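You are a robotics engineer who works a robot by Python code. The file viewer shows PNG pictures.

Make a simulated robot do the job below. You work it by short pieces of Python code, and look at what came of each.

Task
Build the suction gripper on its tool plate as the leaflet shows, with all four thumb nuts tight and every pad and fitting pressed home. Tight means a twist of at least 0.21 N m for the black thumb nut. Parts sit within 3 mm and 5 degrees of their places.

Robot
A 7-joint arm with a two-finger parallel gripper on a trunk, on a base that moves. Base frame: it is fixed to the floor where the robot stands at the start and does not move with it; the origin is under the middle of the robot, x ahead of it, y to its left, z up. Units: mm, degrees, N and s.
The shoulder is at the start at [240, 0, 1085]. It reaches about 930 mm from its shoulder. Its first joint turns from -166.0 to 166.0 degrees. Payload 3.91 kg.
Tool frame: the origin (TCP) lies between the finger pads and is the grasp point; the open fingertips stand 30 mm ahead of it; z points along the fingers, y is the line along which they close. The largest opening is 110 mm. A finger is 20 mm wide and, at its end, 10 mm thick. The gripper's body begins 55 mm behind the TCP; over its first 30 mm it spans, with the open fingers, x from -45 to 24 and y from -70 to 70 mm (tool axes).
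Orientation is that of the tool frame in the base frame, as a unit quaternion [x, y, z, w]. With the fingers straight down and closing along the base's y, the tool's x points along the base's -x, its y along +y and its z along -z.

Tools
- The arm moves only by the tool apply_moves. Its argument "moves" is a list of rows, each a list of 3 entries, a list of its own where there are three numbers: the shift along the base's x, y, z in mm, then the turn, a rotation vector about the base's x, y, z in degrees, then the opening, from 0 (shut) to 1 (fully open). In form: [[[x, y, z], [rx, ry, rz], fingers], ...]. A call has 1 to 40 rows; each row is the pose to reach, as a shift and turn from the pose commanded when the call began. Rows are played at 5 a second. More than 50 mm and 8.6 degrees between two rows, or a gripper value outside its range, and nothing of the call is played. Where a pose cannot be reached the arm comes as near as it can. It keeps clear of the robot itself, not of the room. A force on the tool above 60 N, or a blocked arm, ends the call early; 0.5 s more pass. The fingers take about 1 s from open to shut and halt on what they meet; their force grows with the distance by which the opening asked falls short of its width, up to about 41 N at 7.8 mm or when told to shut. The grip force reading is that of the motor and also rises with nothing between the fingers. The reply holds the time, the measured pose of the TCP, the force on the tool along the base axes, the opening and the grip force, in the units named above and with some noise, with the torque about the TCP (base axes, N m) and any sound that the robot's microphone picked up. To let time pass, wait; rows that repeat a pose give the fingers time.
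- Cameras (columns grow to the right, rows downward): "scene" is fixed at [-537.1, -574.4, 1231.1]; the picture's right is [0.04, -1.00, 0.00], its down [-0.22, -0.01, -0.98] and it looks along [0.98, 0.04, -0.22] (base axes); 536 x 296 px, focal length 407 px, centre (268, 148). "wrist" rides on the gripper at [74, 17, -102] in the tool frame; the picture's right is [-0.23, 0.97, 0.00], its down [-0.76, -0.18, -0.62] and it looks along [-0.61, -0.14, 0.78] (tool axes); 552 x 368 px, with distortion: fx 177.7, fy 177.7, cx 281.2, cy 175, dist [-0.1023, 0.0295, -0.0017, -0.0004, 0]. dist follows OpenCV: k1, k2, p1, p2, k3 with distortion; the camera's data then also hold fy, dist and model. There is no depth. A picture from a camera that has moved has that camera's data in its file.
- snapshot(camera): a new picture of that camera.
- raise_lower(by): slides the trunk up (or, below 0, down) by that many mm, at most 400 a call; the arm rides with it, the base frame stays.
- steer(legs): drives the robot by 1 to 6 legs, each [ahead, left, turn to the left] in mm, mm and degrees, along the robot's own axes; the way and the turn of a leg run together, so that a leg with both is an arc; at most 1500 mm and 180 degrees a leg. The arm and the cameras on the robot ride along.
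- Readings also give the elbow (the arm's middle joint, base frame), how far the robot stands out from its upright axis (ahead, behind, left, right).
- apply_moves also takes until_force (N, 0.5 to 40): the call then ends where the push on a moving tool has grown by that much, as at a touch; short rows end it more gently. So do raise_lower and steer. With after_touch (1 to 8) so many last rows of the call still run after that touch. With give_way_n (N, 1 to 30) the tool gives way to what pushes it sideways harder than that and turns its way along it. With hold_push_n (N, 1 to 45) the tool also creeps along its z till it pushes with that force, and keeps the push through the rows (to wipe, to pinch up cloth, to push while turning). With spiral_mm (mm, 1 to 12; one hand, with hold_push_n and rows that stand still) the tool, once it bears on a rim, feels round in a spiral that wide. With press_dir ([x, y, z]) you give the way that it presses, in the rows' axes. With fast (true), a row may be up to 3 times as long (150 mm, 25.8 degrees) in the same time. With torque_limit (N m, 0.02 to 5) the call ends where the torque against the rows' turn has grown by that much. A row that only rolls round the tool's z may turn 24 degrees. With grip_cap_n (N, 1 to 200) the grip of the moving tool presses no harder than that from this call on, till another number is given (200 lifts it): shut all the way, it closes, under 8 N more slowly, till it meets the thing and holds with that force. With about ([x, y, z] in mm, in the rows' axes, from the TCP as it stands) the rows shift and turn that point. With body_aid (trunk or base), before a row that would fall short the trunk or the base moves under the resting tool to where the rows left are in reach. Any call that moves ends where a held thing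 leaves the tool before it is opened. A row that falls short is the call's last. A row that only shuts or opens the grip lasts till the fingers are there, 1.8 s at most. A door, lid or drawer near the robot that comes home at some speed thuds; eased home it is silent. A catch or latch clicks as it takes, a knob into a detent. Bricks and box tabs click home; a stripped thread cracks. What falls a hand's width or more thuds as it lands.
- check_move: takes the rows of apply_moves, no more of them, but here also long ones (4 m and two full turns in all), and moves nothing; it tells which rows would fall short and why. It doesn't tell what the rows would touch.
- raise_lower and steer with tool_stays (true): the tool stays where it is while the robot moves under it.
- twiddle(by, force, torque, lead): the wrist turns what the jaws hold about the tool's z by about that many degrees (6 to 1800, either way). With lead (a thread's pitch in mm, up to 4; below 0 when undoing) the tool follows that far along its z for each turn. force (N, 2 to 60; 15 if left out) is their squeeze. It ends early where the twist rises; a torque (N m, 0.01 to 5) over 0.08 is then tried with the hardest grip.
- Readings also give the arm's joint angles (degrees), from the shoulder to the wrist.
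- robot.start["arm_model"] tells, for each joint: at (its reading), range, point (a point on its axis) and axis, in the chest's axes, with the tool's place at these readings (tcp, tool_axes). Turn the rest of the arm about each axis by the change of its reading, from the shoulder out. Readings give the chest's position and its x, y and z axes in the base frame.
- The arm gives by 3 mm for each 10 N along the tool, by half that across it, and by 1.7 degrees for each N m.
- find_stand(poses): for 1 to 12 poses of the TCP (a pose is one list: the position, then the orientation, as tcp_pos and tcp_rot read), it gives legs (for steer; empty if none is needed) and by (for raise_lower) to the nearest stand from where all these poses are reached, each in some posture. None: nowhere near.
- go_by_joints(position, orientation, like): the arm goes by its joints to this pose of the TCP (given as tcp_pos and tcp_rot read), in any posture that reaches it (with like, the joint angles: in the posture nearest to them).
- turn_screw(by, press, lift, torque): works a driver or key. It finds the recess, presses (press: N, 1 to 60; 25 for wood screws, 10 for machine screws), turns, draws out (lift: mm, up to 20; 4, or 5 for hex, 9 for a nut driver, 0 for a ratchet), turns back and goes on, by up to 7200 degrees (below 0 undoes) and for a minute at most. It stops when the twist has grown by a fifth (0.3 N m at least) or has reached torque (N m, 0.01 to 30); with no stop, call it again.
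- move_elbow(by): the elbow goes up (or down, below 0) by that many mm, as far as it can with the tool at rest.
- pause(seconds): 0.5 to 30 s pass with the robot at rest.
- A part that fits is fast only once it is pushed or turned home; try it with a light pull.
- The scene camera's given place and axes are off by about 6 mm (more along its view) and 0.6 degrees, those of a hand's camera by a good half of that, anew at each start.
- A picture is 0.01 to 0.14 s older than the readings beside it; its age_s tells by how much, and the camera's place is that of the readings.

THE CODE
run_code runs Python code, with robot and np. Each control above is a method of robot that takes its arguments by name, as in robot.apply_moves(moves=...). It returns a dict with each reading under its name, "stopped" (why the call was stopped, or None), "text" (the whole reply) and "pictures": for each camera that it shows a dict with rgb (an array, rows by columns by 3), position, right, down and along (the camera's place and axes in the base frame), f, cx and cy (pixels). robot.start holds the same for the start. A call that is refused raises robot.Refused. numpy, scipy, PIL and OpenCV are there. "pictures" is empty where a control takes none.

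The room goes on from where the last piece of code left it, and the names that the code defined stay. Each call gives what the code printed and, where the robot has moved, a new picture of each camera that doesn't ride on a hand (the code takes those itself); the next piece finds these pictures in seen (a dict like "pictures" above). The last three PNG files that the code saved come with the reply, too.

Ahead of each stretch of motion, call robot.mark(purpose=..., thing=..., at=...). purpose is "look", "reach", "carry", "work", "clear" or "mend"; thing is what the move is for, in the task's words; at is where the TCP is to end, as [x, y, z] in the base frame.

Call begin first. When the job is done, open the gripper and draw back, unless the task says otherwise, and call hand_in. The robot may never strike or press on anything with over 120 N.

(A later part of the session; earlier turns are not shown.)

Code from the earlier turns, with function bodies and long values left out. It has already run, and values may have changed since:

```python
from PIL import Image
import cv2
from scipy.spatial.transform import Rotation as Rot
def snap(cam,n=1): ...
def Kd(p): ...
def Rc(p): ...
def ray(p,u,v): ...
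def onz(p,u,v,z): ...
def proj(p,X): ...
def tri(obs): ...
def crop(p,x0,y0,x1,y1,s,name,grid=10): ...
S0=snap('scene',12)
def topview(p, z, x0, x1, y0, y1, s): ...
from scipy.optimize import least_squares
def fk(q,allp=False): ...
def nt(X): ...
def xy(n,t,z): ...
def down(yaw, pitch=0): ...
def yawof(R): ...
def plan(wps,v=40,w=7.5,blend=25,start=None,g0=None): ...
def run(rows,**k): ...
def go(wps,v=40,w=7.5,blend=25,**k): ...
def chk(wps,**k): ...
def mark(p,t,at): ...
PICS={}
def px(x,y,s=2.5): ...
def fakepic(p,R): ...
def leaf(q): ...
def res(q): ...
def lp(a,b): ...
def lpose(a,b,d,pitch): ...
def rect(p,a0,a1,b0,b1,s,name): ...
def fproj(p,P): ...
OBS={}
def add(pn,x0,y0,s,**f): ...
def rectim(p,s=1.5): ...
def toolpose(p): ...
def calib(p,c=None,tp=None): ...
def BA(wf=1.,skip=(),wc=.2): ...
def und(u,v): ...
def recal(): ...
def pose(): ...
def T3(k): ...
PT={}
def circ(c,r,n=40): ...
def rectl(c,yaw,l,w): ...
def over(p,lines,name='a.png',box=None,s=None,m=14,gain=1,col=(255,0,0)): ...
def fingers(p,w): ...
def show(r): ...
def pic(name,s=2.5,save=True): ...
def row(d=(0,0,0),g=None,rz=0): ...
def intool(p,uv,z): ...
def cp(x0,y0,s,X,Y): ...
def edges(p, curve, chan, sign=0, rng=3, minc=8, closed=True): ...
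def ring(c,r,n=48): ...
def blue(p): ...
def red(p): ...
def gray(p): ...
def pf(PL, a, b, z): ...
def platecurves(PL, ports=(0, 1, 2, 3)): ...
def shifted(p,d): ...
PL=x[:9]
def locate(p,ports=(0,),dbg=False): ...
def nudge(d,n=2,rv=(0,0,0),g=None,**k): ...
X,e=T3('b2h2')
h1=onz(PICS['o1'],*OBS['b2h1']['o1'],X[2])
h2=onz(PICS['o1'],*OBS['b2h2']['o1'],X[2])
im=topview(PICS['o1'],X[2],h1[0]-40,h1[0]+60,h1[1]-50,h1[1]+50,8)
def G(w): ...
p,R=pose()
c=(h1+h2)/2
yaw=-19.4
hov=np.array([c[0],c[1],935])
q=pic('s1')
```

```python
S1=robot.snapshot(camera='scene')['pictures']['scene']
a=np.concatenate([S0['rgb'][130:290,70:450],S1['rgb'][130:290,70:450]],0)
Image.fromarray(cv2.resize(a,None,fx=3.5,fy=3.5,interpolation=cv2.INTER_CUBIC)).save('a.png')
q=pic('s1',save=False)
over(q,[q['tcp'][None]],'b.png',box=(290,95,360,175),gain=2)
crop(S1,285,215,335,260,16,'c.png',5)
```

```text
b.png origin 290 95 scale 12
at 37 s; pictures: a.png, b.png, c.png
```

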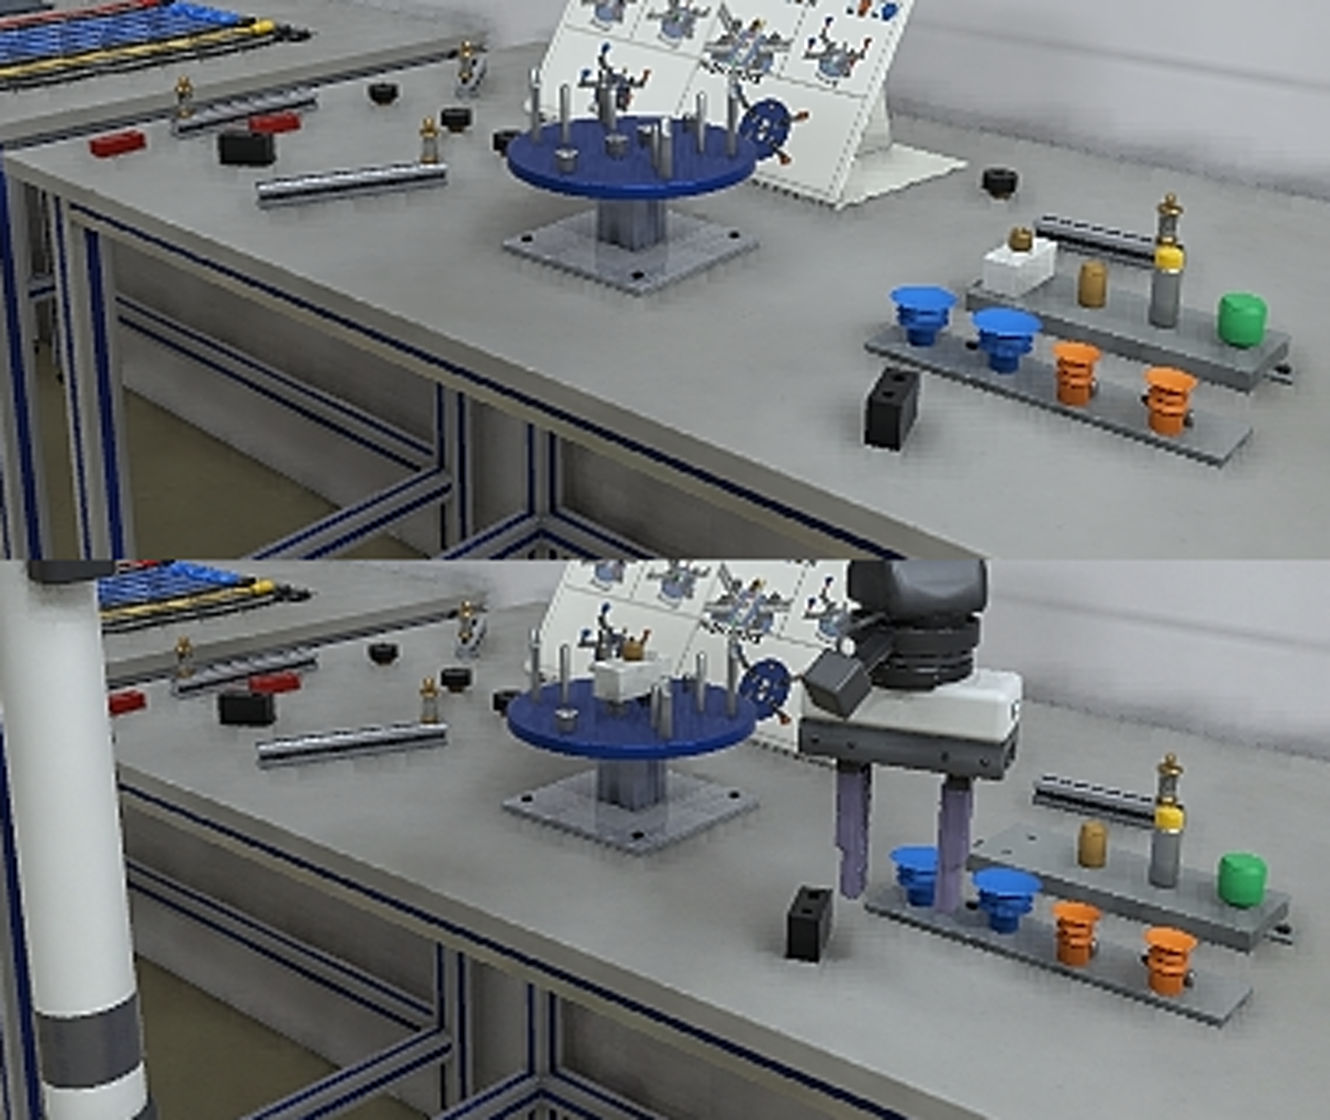

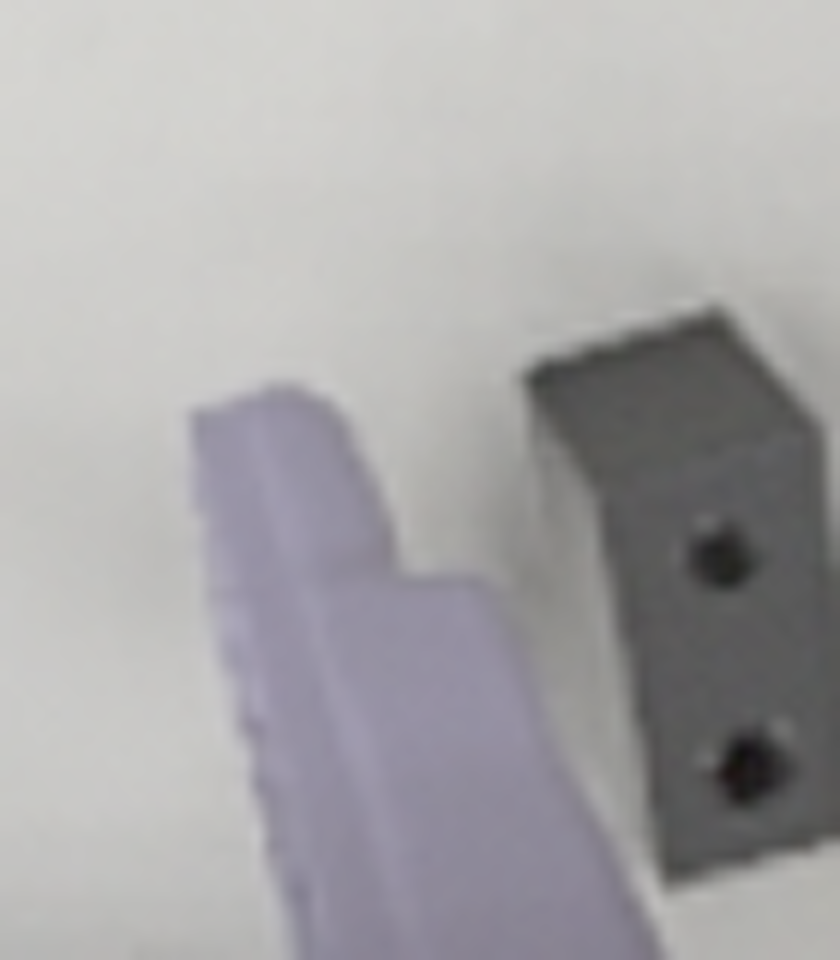

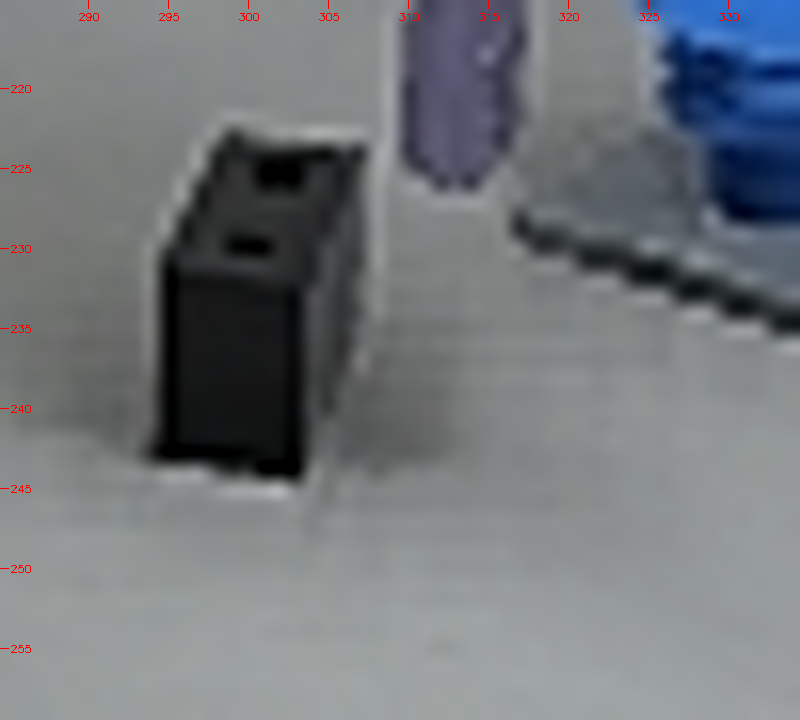

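```python
qa=PICS['s1']; qb=pic('s1b',save=False); print(np.abs(qa['rgb'][95:175,300:380].astype(float)-qb['rgb'][95:175,300:380]).mean())
h1=onz(qb,*cp(290,95,12,722,557),877); h2=onz(qb,*cp(290,95,12,752,768),877)
def ang(d): return float(np.degrees(np.arctan2(d[1],d[0])))
print(nt(h1),nt(h2),np.linalg.norm(h2-h1),ang(h2-h1))
print(nt(onz(qb,*cp(290,95,12,525,374),850)),nt(onz(qb,*cp(290,95,12,722,308),850)),nt(onz(qb,*cp(290,95,12,666,890),877)))
c=(h1+h2)/2; yaw=ang(h2-h1)
mark('reach','black spacer',[c[0],c[1],888])
go([(np.array([c[0],c[1],922]),down(yaw))],v=25)
q=pic('s2'); over(q,[circ(h1,3.2),circ(h2,4.4),rectl(c,yaw,44,20),rectl(c-[0,0,27],yaw,44,20)],gain=2)
```

```text
13.754479166666666
[ 578.91 -322.01  877.  ] [ 600.08 -311.6   877.  ] 23.590702101700504 -12.416654376915504
[ 574.89 -334.4   850.  ] [ 566.19 -317.32  850.  ] [ 614.83 -315.23  877.  ]
t 38.3 nt [ 588.72 -317.22  921.04] yaw -12.42 z [-0.004, 0.0, -1.0] F [-0.2, -0.2, -0.5] T [0.0, -0.03, -0.01] w 41.6 0.1 
   q [-2.2, 93.4, 97.2, 120.5, 90.7, 81.8, 36.3] elb [ 721.   14. 1177.]  
a.png origin 251 89 scale 11
at 38 s; pictures: scene, w.png, a.png
```

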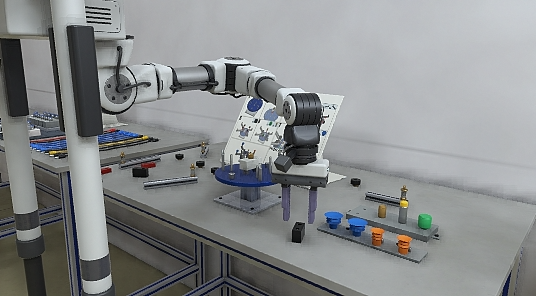

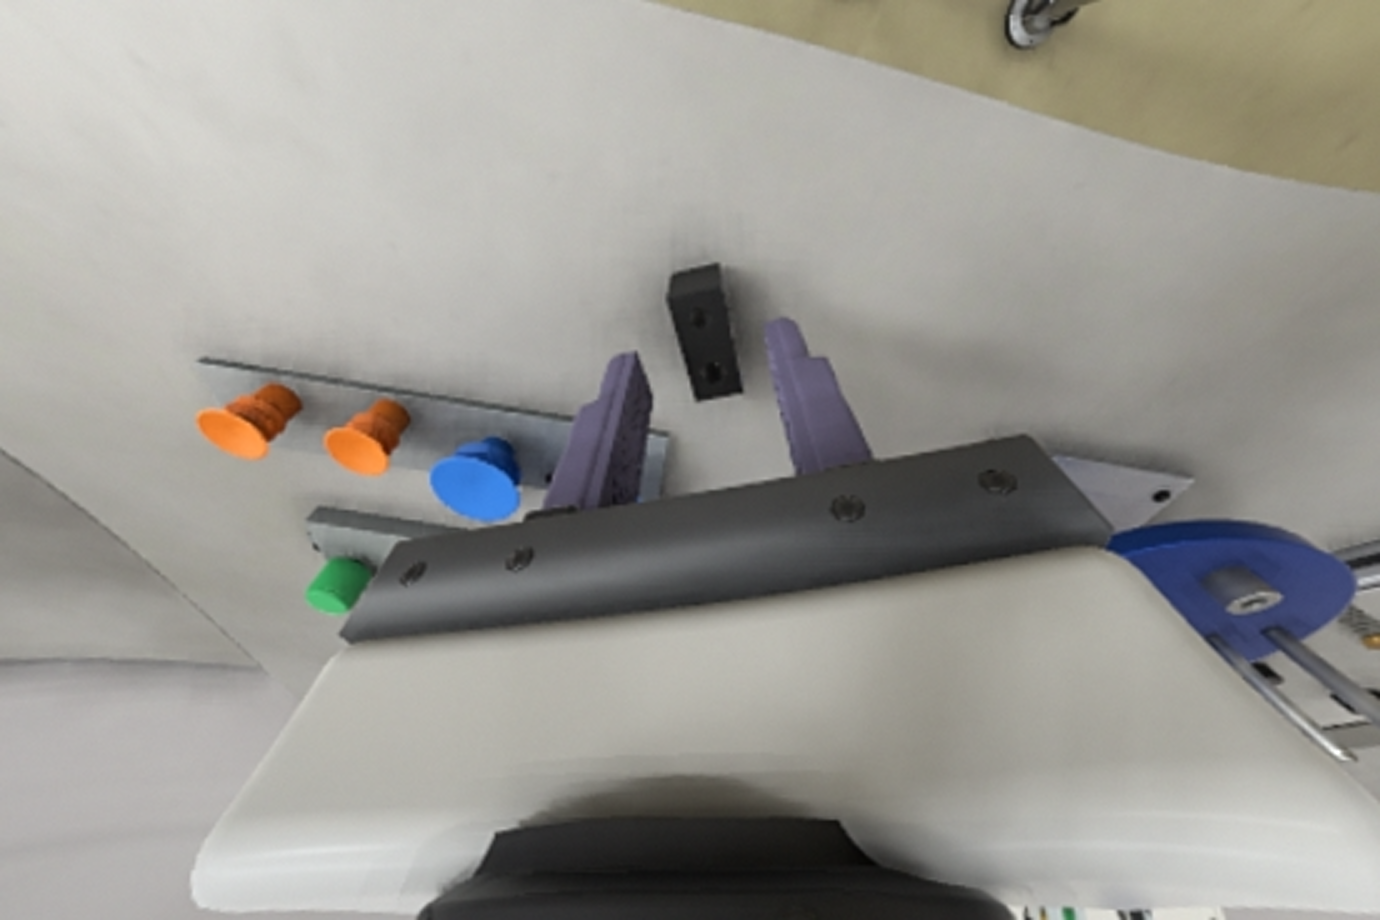

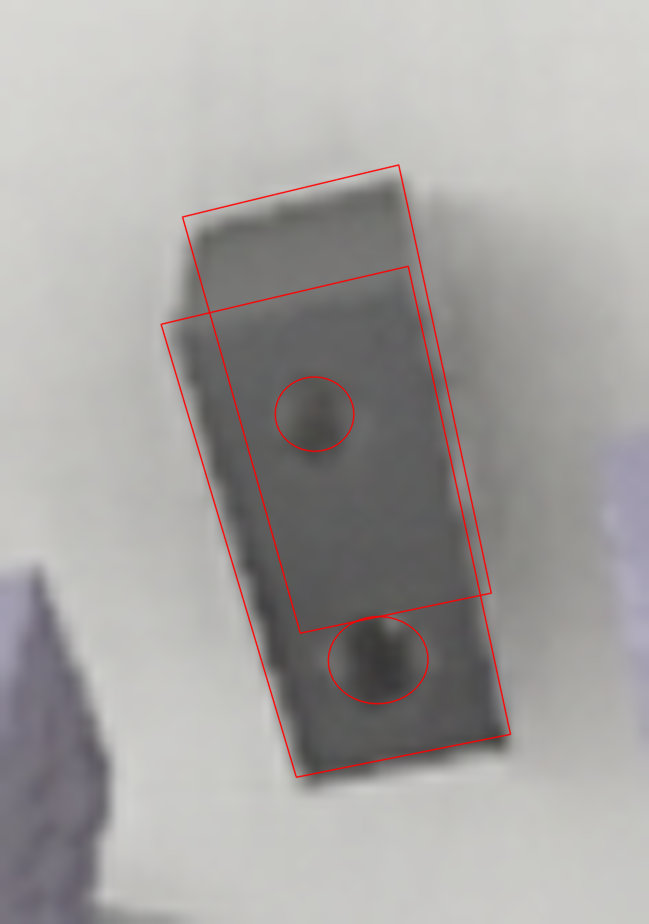

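```python
u=np.array([np.cos(np.radians(yaw)),np.sin(np.radians(yaw)),0])
g=np.array([c[0],c[1],888])+u*.8
go([(g,down(yaw),G(36))],v=16)
q=pic('s3',save=False)
run([row(g=0)])
q=pic('s4',save=False)
over(q,[circ(h1,3.2),circ(h2,4.4),rectl(c,yaw,44,20),rectl(c-[0,0,27],yaw,44,20)],gain=2)
```

```text
t 39.6 nt [ 588.61 -315.22  888.07] yaw -12.46 z [-0.006, 0.001, -1.0] F [-0.1, 0.2, 0.2] T [0.0, -0.03, 0.0] w 37.1 0.0 
   q [-1.8, 91.2, 101.1, 119.8, 94.4, 79.5, 36.3] elb [ 721.   16. 1162.]  
t 40.6 nt [ 588.07 -315.7   888.94] yaw -12.42 z [-0.0, 0.001, -1.0] F [-0.6, -0.3, -0.3] T [-0.02, 0.03, 0.0] w 19.5 40.9 
   q [-1.7, 91.3, 101.2, 119.8, 94.5, 79.6, 36.1] elb [ 724.   15. 1161.]  
   > mean force: [0.13, 0.08, 0.07]
a.png origin 245 101 scale 10
at 41 s; pictures: scene, a.png
```

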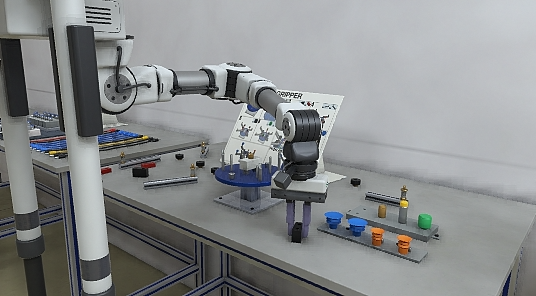

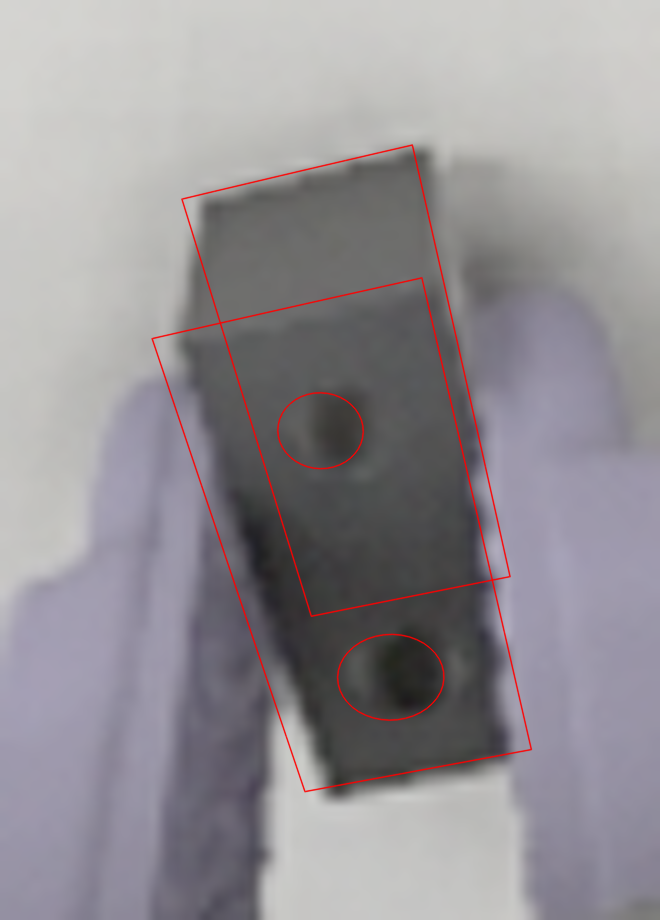

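```python
q=PICS['s4']; o=q['R'].inv().apply(c-q['tcp']); print('centre top in tool',o)
off=np.array([o[0]-.1,0,o[2]+27])
DIRS={'FL':60,'NL':120,'NR':-120,'FR':-60}
def site(k,r,z): a=np.radians(DIRS[k]); return pf(PL,r*np.cos(a),r*np.sin(a),z)
def wrap(a): return (a+180)%360-180
yw=PL[2]-60; R=down(yw); tgt=site('FR',63.5,63)-R.apply(off); print(nt(tgt),yw)
p,_=pose()
wps=[(p+[0,0,110],down(-30)),(xy(660,-220,1050),down(-70)),(tgt+[0,0,18],R),(tgt,)]
c_=chk(wps)
mark('carry','black spacer',site('FR',63.5,39))
go(wps,v=36,w=7.5,blend=18)
q=locate(pic('s5'),(0,3))
over(q,[c[0] for c in platecurves(PL,(0,3))]+[circ(site(k,75,z),4) for k,z in(('FR',56),('NL',56),('FL',44),('NR',44))]+[circ(site(k,52,z),2.5) for k,z in(('FR',47),('NL',47),('FL',33),('NR',33))],s=4)
```

```text
centre top in tool [-0.8  -1.63 11.94]
[ 719.32 -138.26 1030.48] -97.05314479287861
15 every row is in reach
t 44.1 nt [ 722.   -137.52 1029.54] yaw -97.11 z [-0.001, -0.0, -1.0] F [0.0, 0.1, -0.5] T [0.02, 0.0, -0.01] w 19.5 40.9 
   q [-35.1, 91.8, 78.4, 122.9, 82.1, 98.6, 150.7] elb [ 674.  216. 1176.]  
   locate [-0.85 -0.57  0.49] n 154 med 0.13
a.png origin 154 0 scale 4
at 44 s; pictures: scene, w.png, a.png
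```

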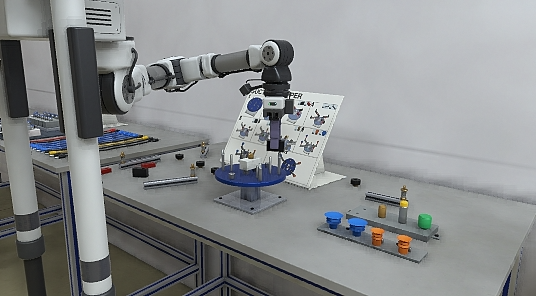

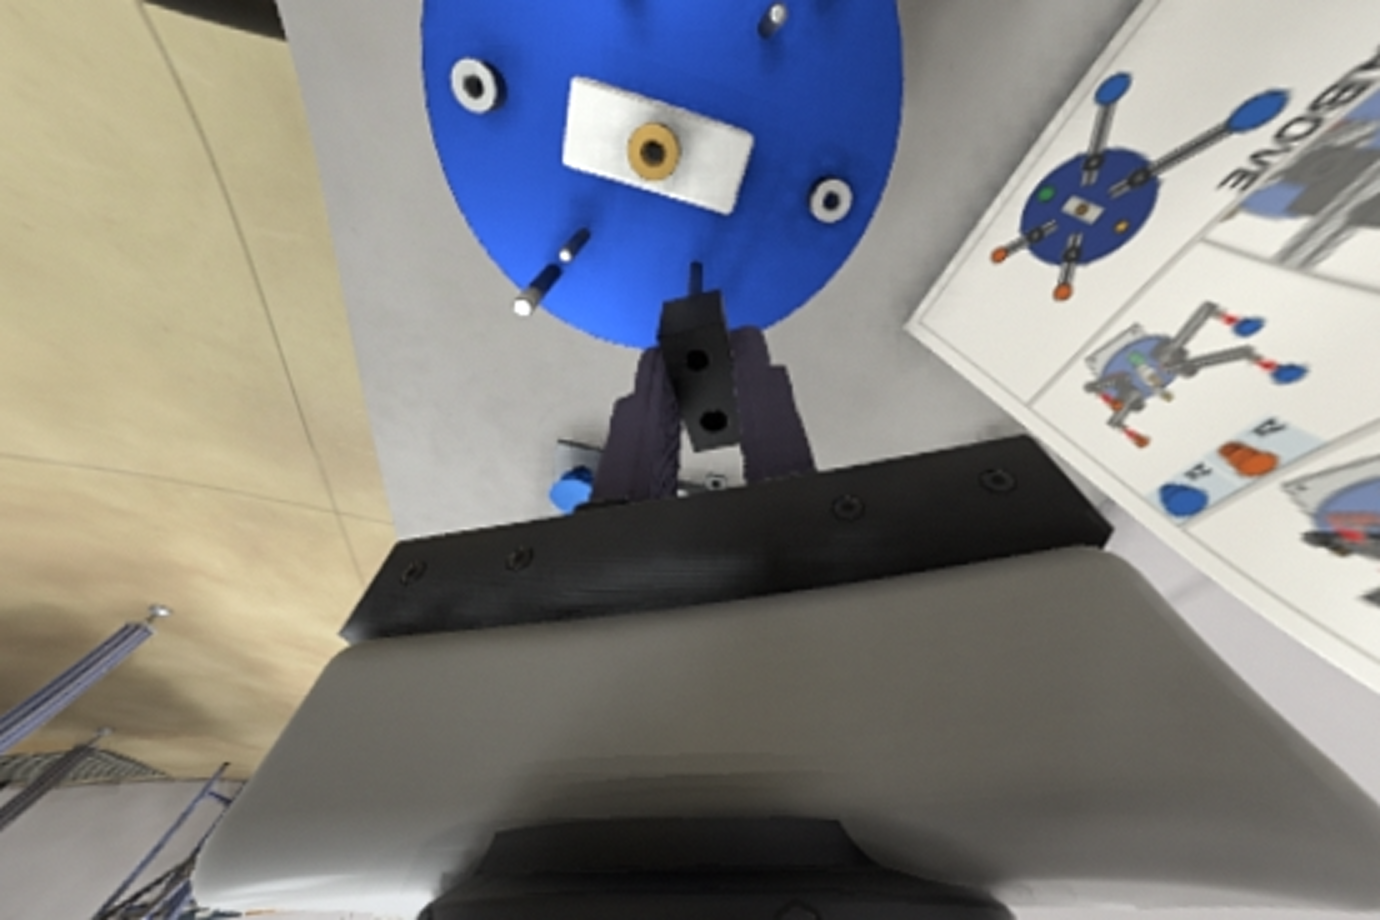

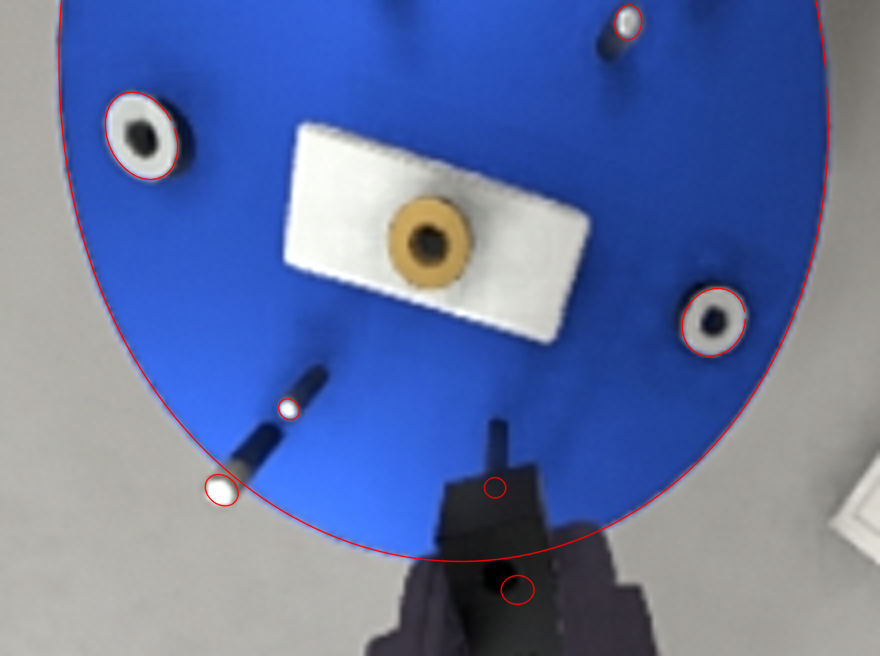

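```python
def fitcirc(p,c,r,chan,sign,minc=2,rngs=(3,2,1.5),fitr=True):
    x=np.array([c[0],c[1],r],float)
    for rng in rngs:
        u,n,ok=edges(p,ring([x[0],x[1],c[2]],x[2],32),chan,sign,rng,minc)
        s=least_squares(lambda y:np.append(np.sum((fproj(p,ring([y[0],y[1],c[2]],y[2],32))-u)*n,1)[ok],(y[2]-r)*(.3 if fitr else 30)),x,loss='cauchy',f_scale=.4); x=s.x
    return np.array([x[0],x[1],c[2]]),x[2],int(ok.sum()),round(float(np.median(abs(s.fun))),2)
def inhand(q,pts): return q['R'].inv().apply(np.array(pts)-q['tcp'])
def world(q,o): return q['tcp']+q['R'].apply(np.array(o,float))
H=[fitcirc(q,world(q,(off[0]+dx,0,11.9)),r,gray(q),-1) for dx,r in((11.5,3),(-11.5,4.4))]
for h in H: print(inhand(q,h[0]),h[1:])
over(q,[circ(h[0],h[1]) for h in H]+[rectl(world(q,(off[0],0,z)),yawof(q['R']),44,20) for z in(11.9,38.9)],gain=2.5)
print(nt(site('FR',75,56)-world(q,(off[0]-11.5,0,38.9))),nt(site('FR',52,56)-world(q,(off[0]+11.5,0,38.9))))
```

```text
[10.58 -0.36 11.9 ] (np.float64(3.5070169551716277), 32, 0.15)
[-12.59  -0.38  11.9 ] (np.float64(4.427319535937537), 32, 0.11)
a.png origin 247 100 scale 10
[-1.78 -0.12 -6.6 ] [-1.8  -0.13 -6.59]
at 44 s; pictures: a.png
```

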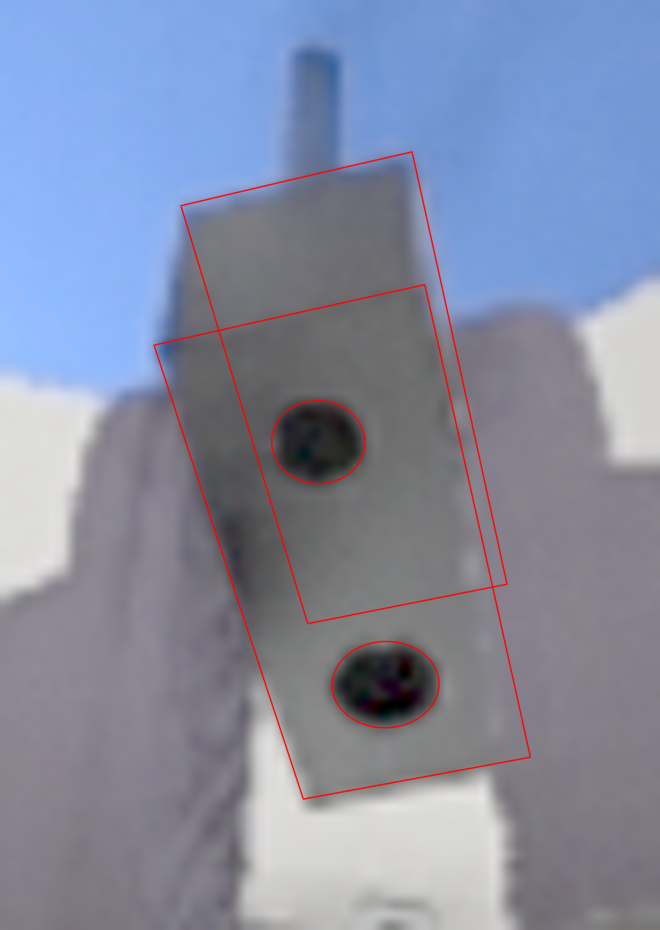

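```python
off=np.array([-1.0,-.37,38.9])
def errto(tgt,off,name='tmp',ports=(0,3),save=False):
    q=locate(pic(name,save=save),ports); e=tgt-world(q,off); print('   err',nt(e)); return e,q
e=site('FR',63.5,58)-world(q,off)
nudge(e,2)
e,q=errto(site('FR',63.5,56),off,'s6')
```

```text
t 44.9 nt [ 718.82 -136.23 1024.7 ] yaw -97.10 z [-0.0, 0.003, -1.0] F [-0.2, -0.2, -0.7] T [-0.02, 0.03, -0.01] w 19.5 40.7 
   q [-35.2, 91.5, 79.0, 123.2, 82.6, 98.3, 150.5] elb [ 674.  217. 1175.]  
   locate [ 0.98 -2.32  0.63] n 151 med 0.11
   err [-0.16  0.49 -1.89]
at 45 s; pictures: scene
```

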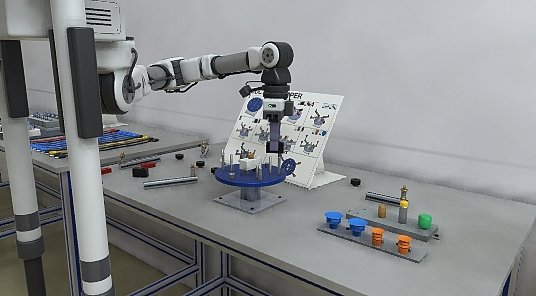

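```python
e2=e*[1,1,0]
zs=[1,3,5.5,8.5,11.5,15,20,25,30,35,40,45,50,54,57,59,61]
run([row(e2+[0,0,-z]) for z in zs],until_force=5)
e,q=errto(site('FR',63.5,0),off,'s7',save=True)
```

```text
t 48.9 nt [ 720.01 -137.64  968.37] yaw -97.28 z [-0.0, 0.0, -1.0] F [-0.2, -0.2, 0.7] T [0.03, 0.0, 0.03] w 19.5 40.6 
   q [-35.9, 87.9, 86.2, 124.5, 89.6, 94.3, 150.7] elb [ 670.  218. 1142.] STOP stopped in row 17: the force on the tool changed by as much as was asked; the commanded pose now lies on the row's line, as far along as the tool got
   > stopped in row 17: the force on the tool changed by as much as was asked; the commanded pose now lies on the row's line, as far along as the tool got
   locate [-0.58 -0.71 -0.34] n 144 med 0.13
   err [ 0.17  0.37 -0.59]
at 49 s; pictures: scene, w.png
```

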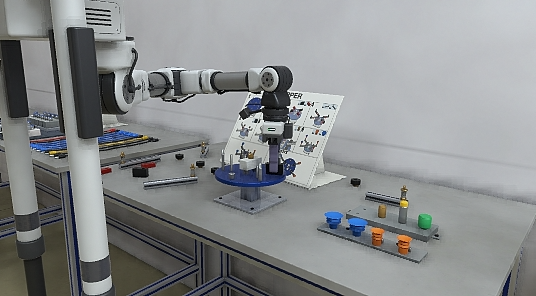

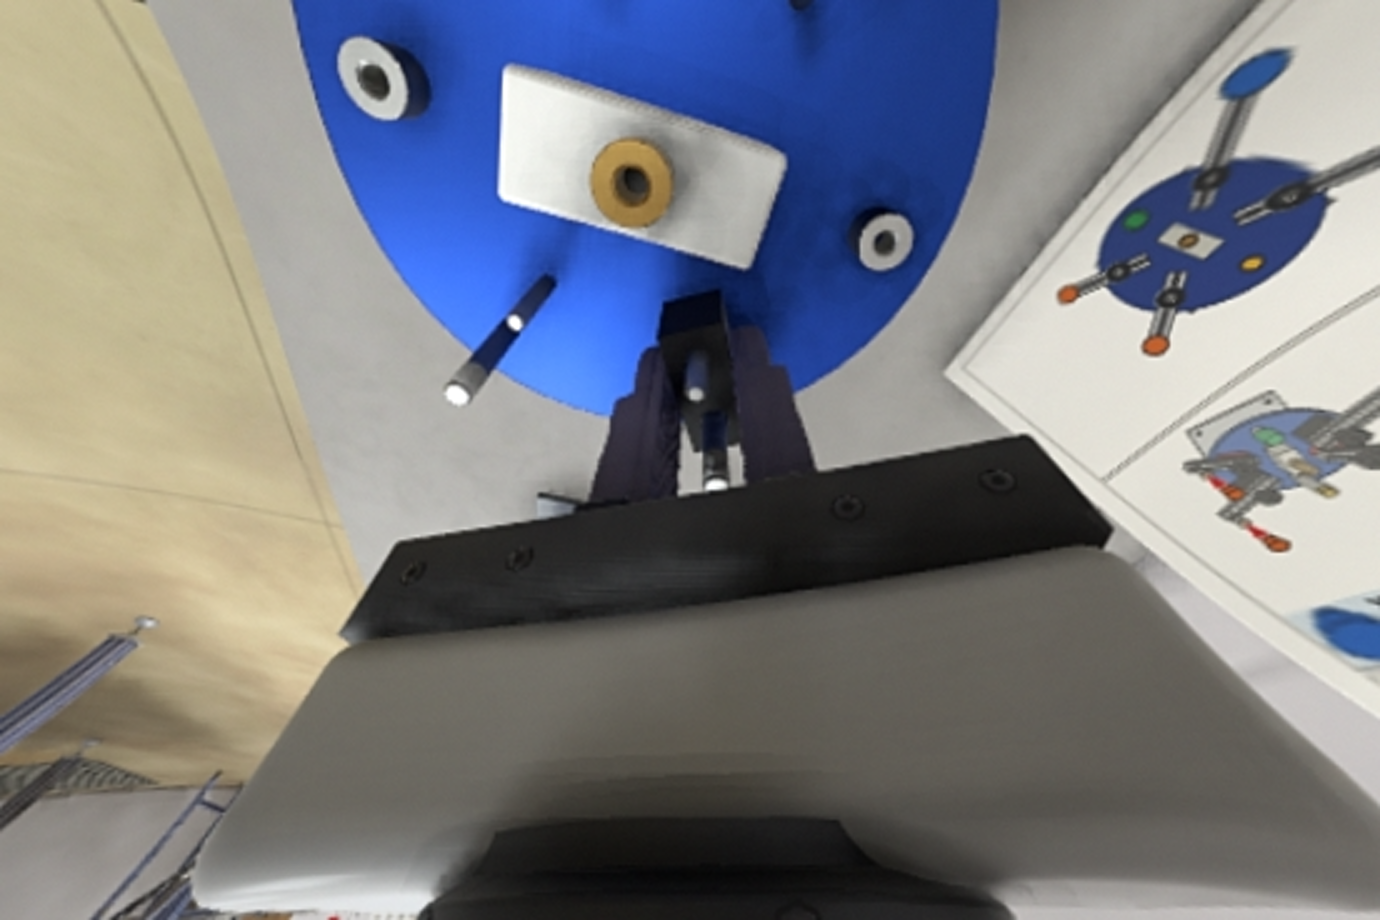

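```python
SP=[(pf(PL,-70,0,12.5),(231.3,173.6)),(pf(PL,-18,0,12.5),(245.6,169.3)),(PT['bscrew'],(251.6,208.2)),(PT['bl1'],(333.3,214.2)),(PT['bl2'],(357.3,221.2)),(PT['or1'],(377.2,229.8)),(PT['or2'],(403.8,237)),(PT['green'],(424.5,215.6)),(PT['pinNL'],(230.9,154)),(PT['pinFR'],(269.8,156)),(PT['yellow'],(403.5,200.6)),(PT['ejport'],(361.2,195.5))]
def scal(p,c):
    q=dict(p); D=Rot.from_rotvec(np.radians(c[3:])); q['position']=p['position']+c[:3]
    for k in('right','down','along'): q[k]=D.apply(p[k])
    return q
s=least_squares(lambda c:np.concatenate([(fproj(scal(S0,c),X)[0]-uv)/.4 for X,uv in SP]+[c/[6,6,6,.6,.6,.6]]),np.zeros(6)); SC=s.x; print(SC,(s.fun*.4).round(1))
Sc=scal(S0,SC)
crop(S0,85,135,225,195,10,'a.png',5)
for n,a,z in [('red1 l',(95.7,170),12),('red1 r',(110,167.3),12),('red2 l',(141,163.5),12),('red2 r',(154.5,162),12),('blk1 l',(133,168),27),('blk1 r',(147,168),27),('arm1 a',(143.5,182.3),16),('arm1 b',(196.5,176.8),16),('arm2a',(120,163.5),16),('arm2b',(158,156),16),('arm3',(202,153),16),('arm3b',(206.5,146.5),16),('arm4a',(366,192),16),('arm4b',(406,199.5),16),
 ('nut1',(179,153.8),18),('nut2',(199.7,160.8),18),('nut3',(214.5,167.5),18),('nut4',(355.3,178.8),18),('corner',(70.5,173.5),0)]:
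    print(n,nt(onz(Sc,*a,850+z)))
```

```text
[-6.55  0.28  6.69 -0.63  0.71 -0.36] [ 0.3 -0.1 -0.1 -0.2  0.3  0.5 -0.1 -0.2 -0.3 -0.2  0.2 -0.1 -0.3 -0.5  1.   0.3 -0.3 -0.1 -0.2  0.1 -0.2  0.5 -0.3 -0.1 -0.4  0.   0.4 -0.4  0.5 -0.2]
red1 l [530.64 449.29 862.  ]
red1 r [577.39 445.02 862.  ]
red2 l [672.12 411.66 862.  ]
red2 r [714.4  394.62 862.  ]
blk1 l [596.14 335.77 877.  ]
blk1 r [625.76 303.61 877.  ]
arm1 a [555.59 215.59 866.  ]
arm1 b [693.34 144.26 866.  ]
arm2a [616.67 450.4  866.  ]
arm2b [762.36 442.95 866.  ]
arm3 [900.02 361.23 866.  ]
arm3b [982.66 430.67 866.  ]
arm4a [ 916.22 -305.95  866.  ]
arm4b [ 933.4  -411.83  866.  ]
nut1 [829.23 407.53 868.  ]
nut2 [816.42 275.23 868.  ]
nut3 [794.49 175.1  868.  ]
nut4 [ 998.23 -227.92  868.  ]
corner [476.19 509.77 850.  ]
at 49 s; pictures: a.png
```

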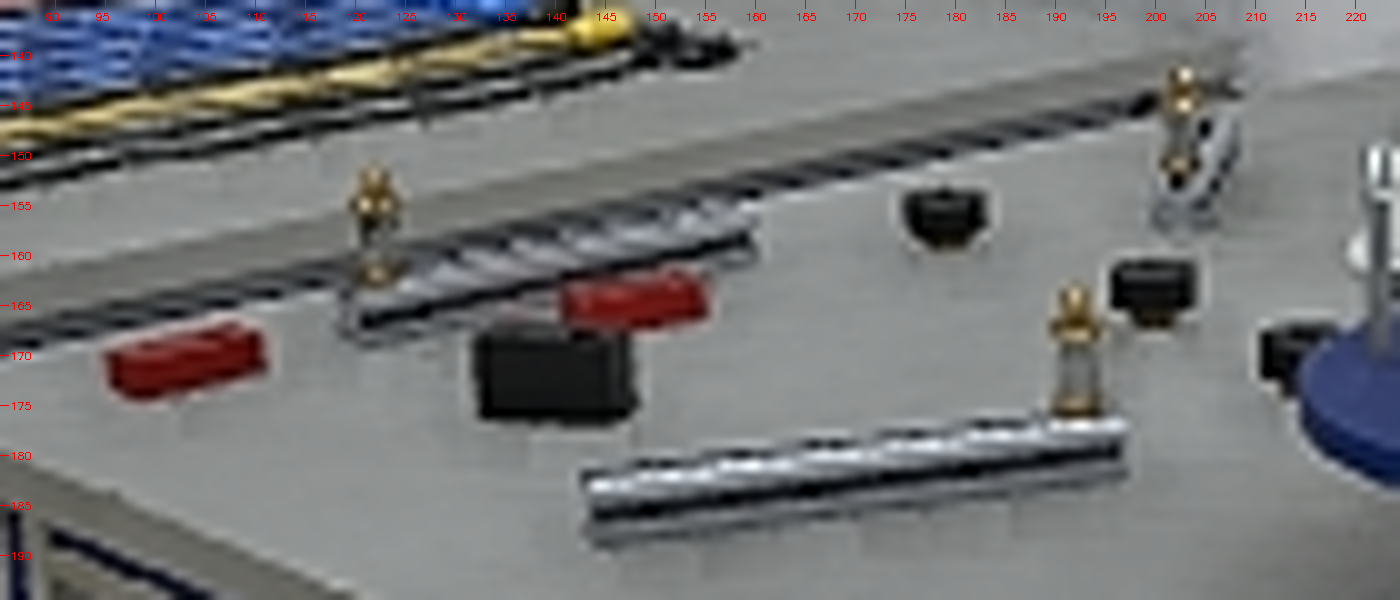

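```python
p,R=pose()
base=[(p+[0,0,70],),(xy(680,60,1050),down(-40)),(xy(650,260,1010),down(20))]
for nm,e in [('blk1',[(xy(611,320,890),down(94))]),('blk1b',[(xy(611,320,890),down(-86))]),('red1',[(xy(554,447,885),down(-40))]),('red1b',[(xy(554,447,885),down(140))]),('arm3',[(xy(940,395,885),down(0))]),('arm2',[(xy(700,447,885),down(140))]),('nut1',[(xy(829,407,885),down(0))])]:
    rows=plan(base+e,w=8.3)
    if len(rows)>40: rows=rows[1::2]
    print(nm,len(rows),robot.check_move(moves=rows)['text'])
```

```text
blk1 27 would fall short: row 25 (row 25: joint 7 at its end (1 is at the shoulder); short by 10.0 mm and 226.0 degrees; another posture of the arm reaches the last pose; with body_aid the robot looks for a place from which the rows are in reach)
blk1b 31 would fall short: row 26, 27, 28, 29, 30, 31 (row 26: joint 7 at its end (1 is at the shoulder); short by 3.0 mm and 2.0 degrees; another posture of the arm reaches the last pose; with body_aid the robot looks for a place from which the rows are in reach)
red1 26 would fall short: row 24, 25, 26 (row 24: joint 7 at its end (1 is at the shoulder); short by 9.0 mm and 2.0 degrees; another posture of the arm reaches the last pose; with body_aid the robot looks for a place from which the rows are in reach)
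red1b 33 would fall short: row 25, 28 (row 25: joint 7 at its end (1 is at the shoulder); short by 10.0 mm and 236.0 degrees; another posture of the arm reaches the last pose; with body_aid the robot looks for a place from which the rows are in reach)
arm3 27 every row is in reach
arm2 33 would fall short: row 25 (row 25: joint 7 at its end (1 is at the shoulder); short by 10.0 mm and 233.0 degrees; another posture of the arm reaches the last pose; with body_aid the robot looks for a place from which the rows are in reach)
nut1 25 every row is in reach
at 49 s; pictures: scene
```

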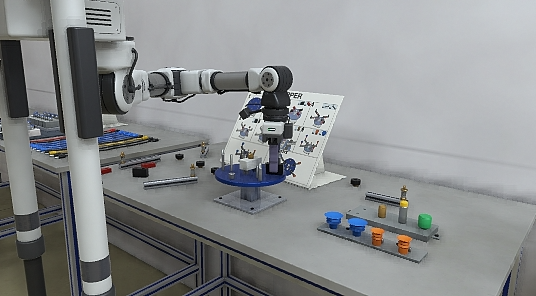

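```python
_plan=plan
def plan(*a,**k):
    rows=_plan(*a,**k); prev=np.zeros(3)
    for r in rows:
        v=np.array(r[1]); n=np.linalg.norm(v)
        if n>1e-6:
            alt=v/n*(n-360)
            if np.linalg.norm(alt-prev)<np.linalg.norm(v-prev): v=alt
        r[1]=v.round(3).tolist(); prev=v
    return rows
for nm,e in [('blk1',[(xy(611,320,890),down(94))]),('red1b',[(xy(554,447,885),down(140))]),('arm2',[(xy(700,447,885),down(140))]),('arm2b',[(xy(700,447,885),down(-40))]),('red2',[(xy(693,403,885),down(-60))]),('red2',[(xy(693,403,885),down(120))])]:
    rows=plan(base+e,w=8.3)
    if len(rows)>40: rows=rows[1::2]
    print(nm,len(rows),robot.check_move(moves=rows)['text'])
```

```text
blk1 27 every row is in reach
red1b 33 every row is in reach
arm2 33 every row is in reach
arm2b 26 would fall short: row 25, 26 (row 25: joint 7 at its end (1 is at the shoulder); short by 19.0 mm and 5.0 degrees; another posture of the arm reaches the last pose; with body_aid the robot looks for a place from which the rows are in reach)
red2 28 would fall short: row 25, 26, 27, 28 (row 25: joint 7 at its end (1 is at the shoulder); short by 6.0 mm and 2.0 degrees; another posture of the arm reaches the last pose; with body_aid the robot looks for a place from which the rows are in reach)
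red2 30 every row is in reach
at 49 s; pictures: scene
```

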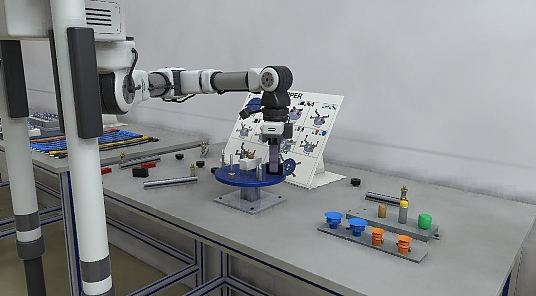

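```python
p,R=pose()
mark('clear','black spacer',p+[0,0,70])
run([row(g=G(32))])
mark('reach','black spacer',xy(611,320,888))
go([(p+[0,0,72],),(xy(680,40,1050),down(-10),G(42)),(xy(615,290,975),down(85))],w=8.3,blend=20)
q=pic('L1')
```

```text
t 49.7 nt [ 720.   -137.63  968.36] yaw -97.28 z [-0.0, 0.001, -1.0] F [0.4, 0.0, -0.5] T [0.04, 0.0, 0.01] w 31.9 0.1 
   q [-35.9, 87.9, 86.2, 124.5, 89.6, 94.3, 150.7] elb [ 670.  218. 1142.]  
   > mean force: [0.1, -0.08, -0.18]
t 55.3 nt [614.86 290.73 973.68] yaw 85.25 z [-0.001, -0.0, -1.0] F [0.1, 0.2, 0.2] T [-0.04, 0.01, 0.01] w 42.3 0.1 
   q [-110.2, 92.0, 86.5, 130.9, 86.2, 91.5, 35.8] elb [ 265.  384. 1169.]
at 55 s; pictures: scene, w.png
```

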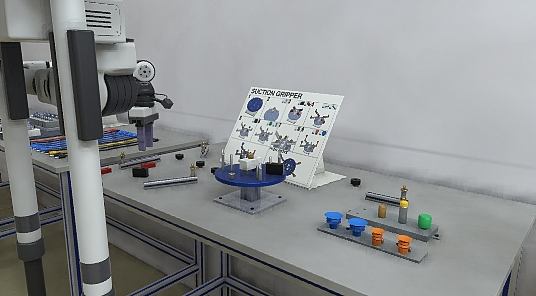

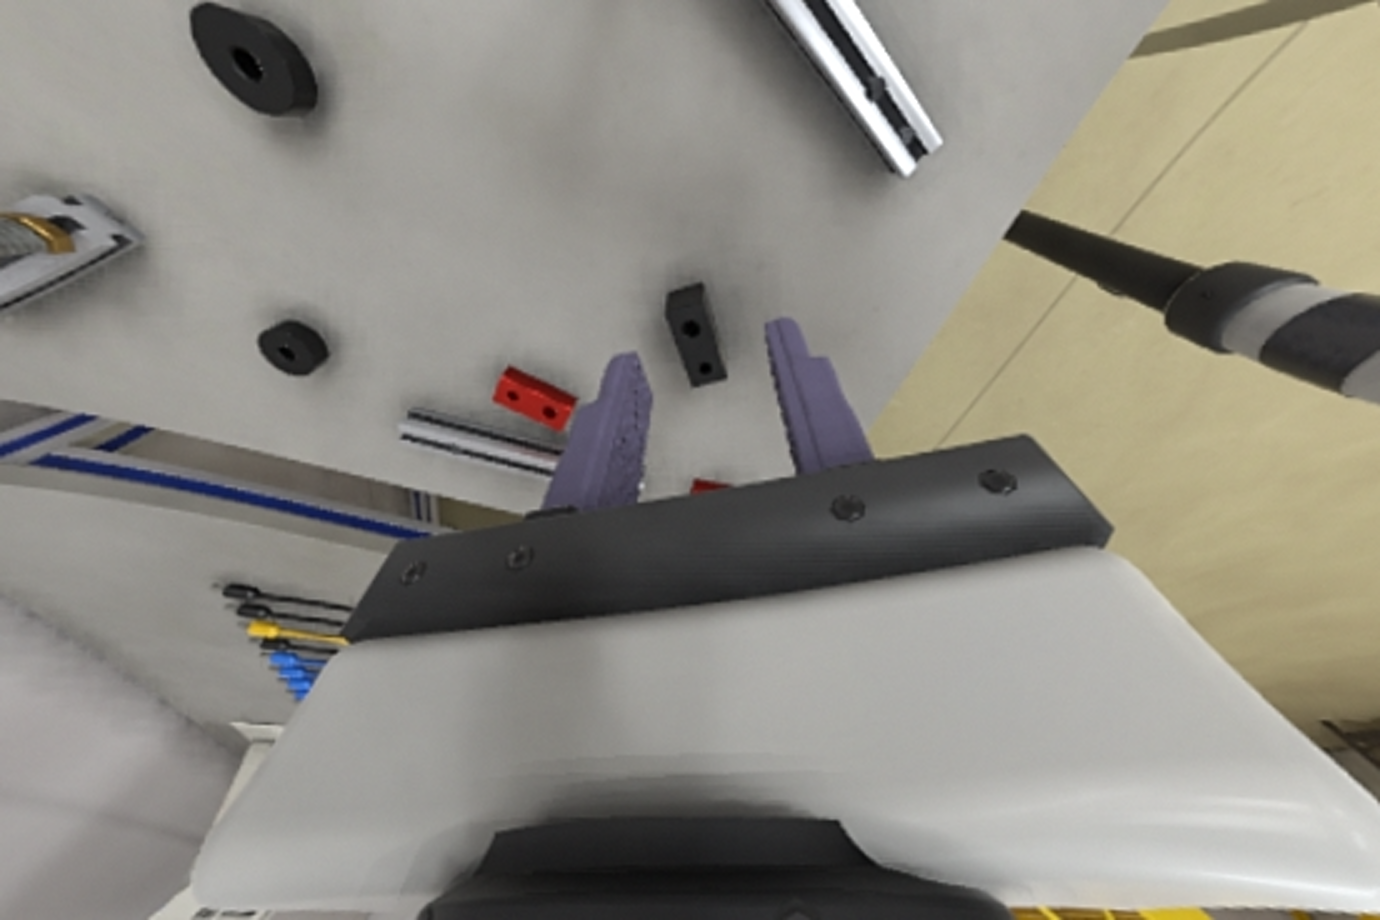

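```python
q=PICS['L1']
Ha=fitcirc(q,onz(q,*px(691,328),877),4.5,gray(q),-1); Hb=fitcirc(q,onz(q,*px(705,368),877),3.5,gray(q),-1)
print(nt(Ha[0]),Ha[1:],nt(Hb[0]),Hb[1:],np.linalg.norm(Ha[0]-Hb[0]),ang(Hb[0]-Ha[0]))
c=(Ha[0]+Hb[0])/2; yaw=ang(Hb[0]-Ha[0])
over(q,[circ(*Ha[:2]),circ(*Hb[:2]),rectl(c,yaw,44,20),rectl(c-[0,0,27],yaw,44,20)],gain=2)
Ra=fitcirc(q,onz(q,*px(513,395),863),3.5,red(q),-1); Rb=fitcirc(q,onz(q,*px(549,412),863),4.5,red(q),-1)
print(nt(Ra[0]),Ra[1:],nt(Rb[0]),Rb[1:],np.linalg.norm(Ra[0]-Rb[0]),ang(Rb[0]-Ra[0]))
crop(q,150,135,240,200,14,'b.png'); crop(q,295,0,390,80,12,'c.png')
```

```text
[614.72 310.25 877.  ] (np.float64(4.307965065866948), 32, 0.1) [600.29 328.45 877.  ] (np.float64(3.234807434097254), 32, 0.09) 23.222794463048256 89.81737533703148
a.png origin 251 99 scale 14
[697.84 391.95 863.  ] (np.float64(3.0804750684867077), 32, 0.07) [675.35 396.55 863.  ] (np.float64(3.9516310730173214), 32, 0.11) 22.961796659196292 129.8468185282621
at 55 s; pictures: a.png, b.png, c.png
```

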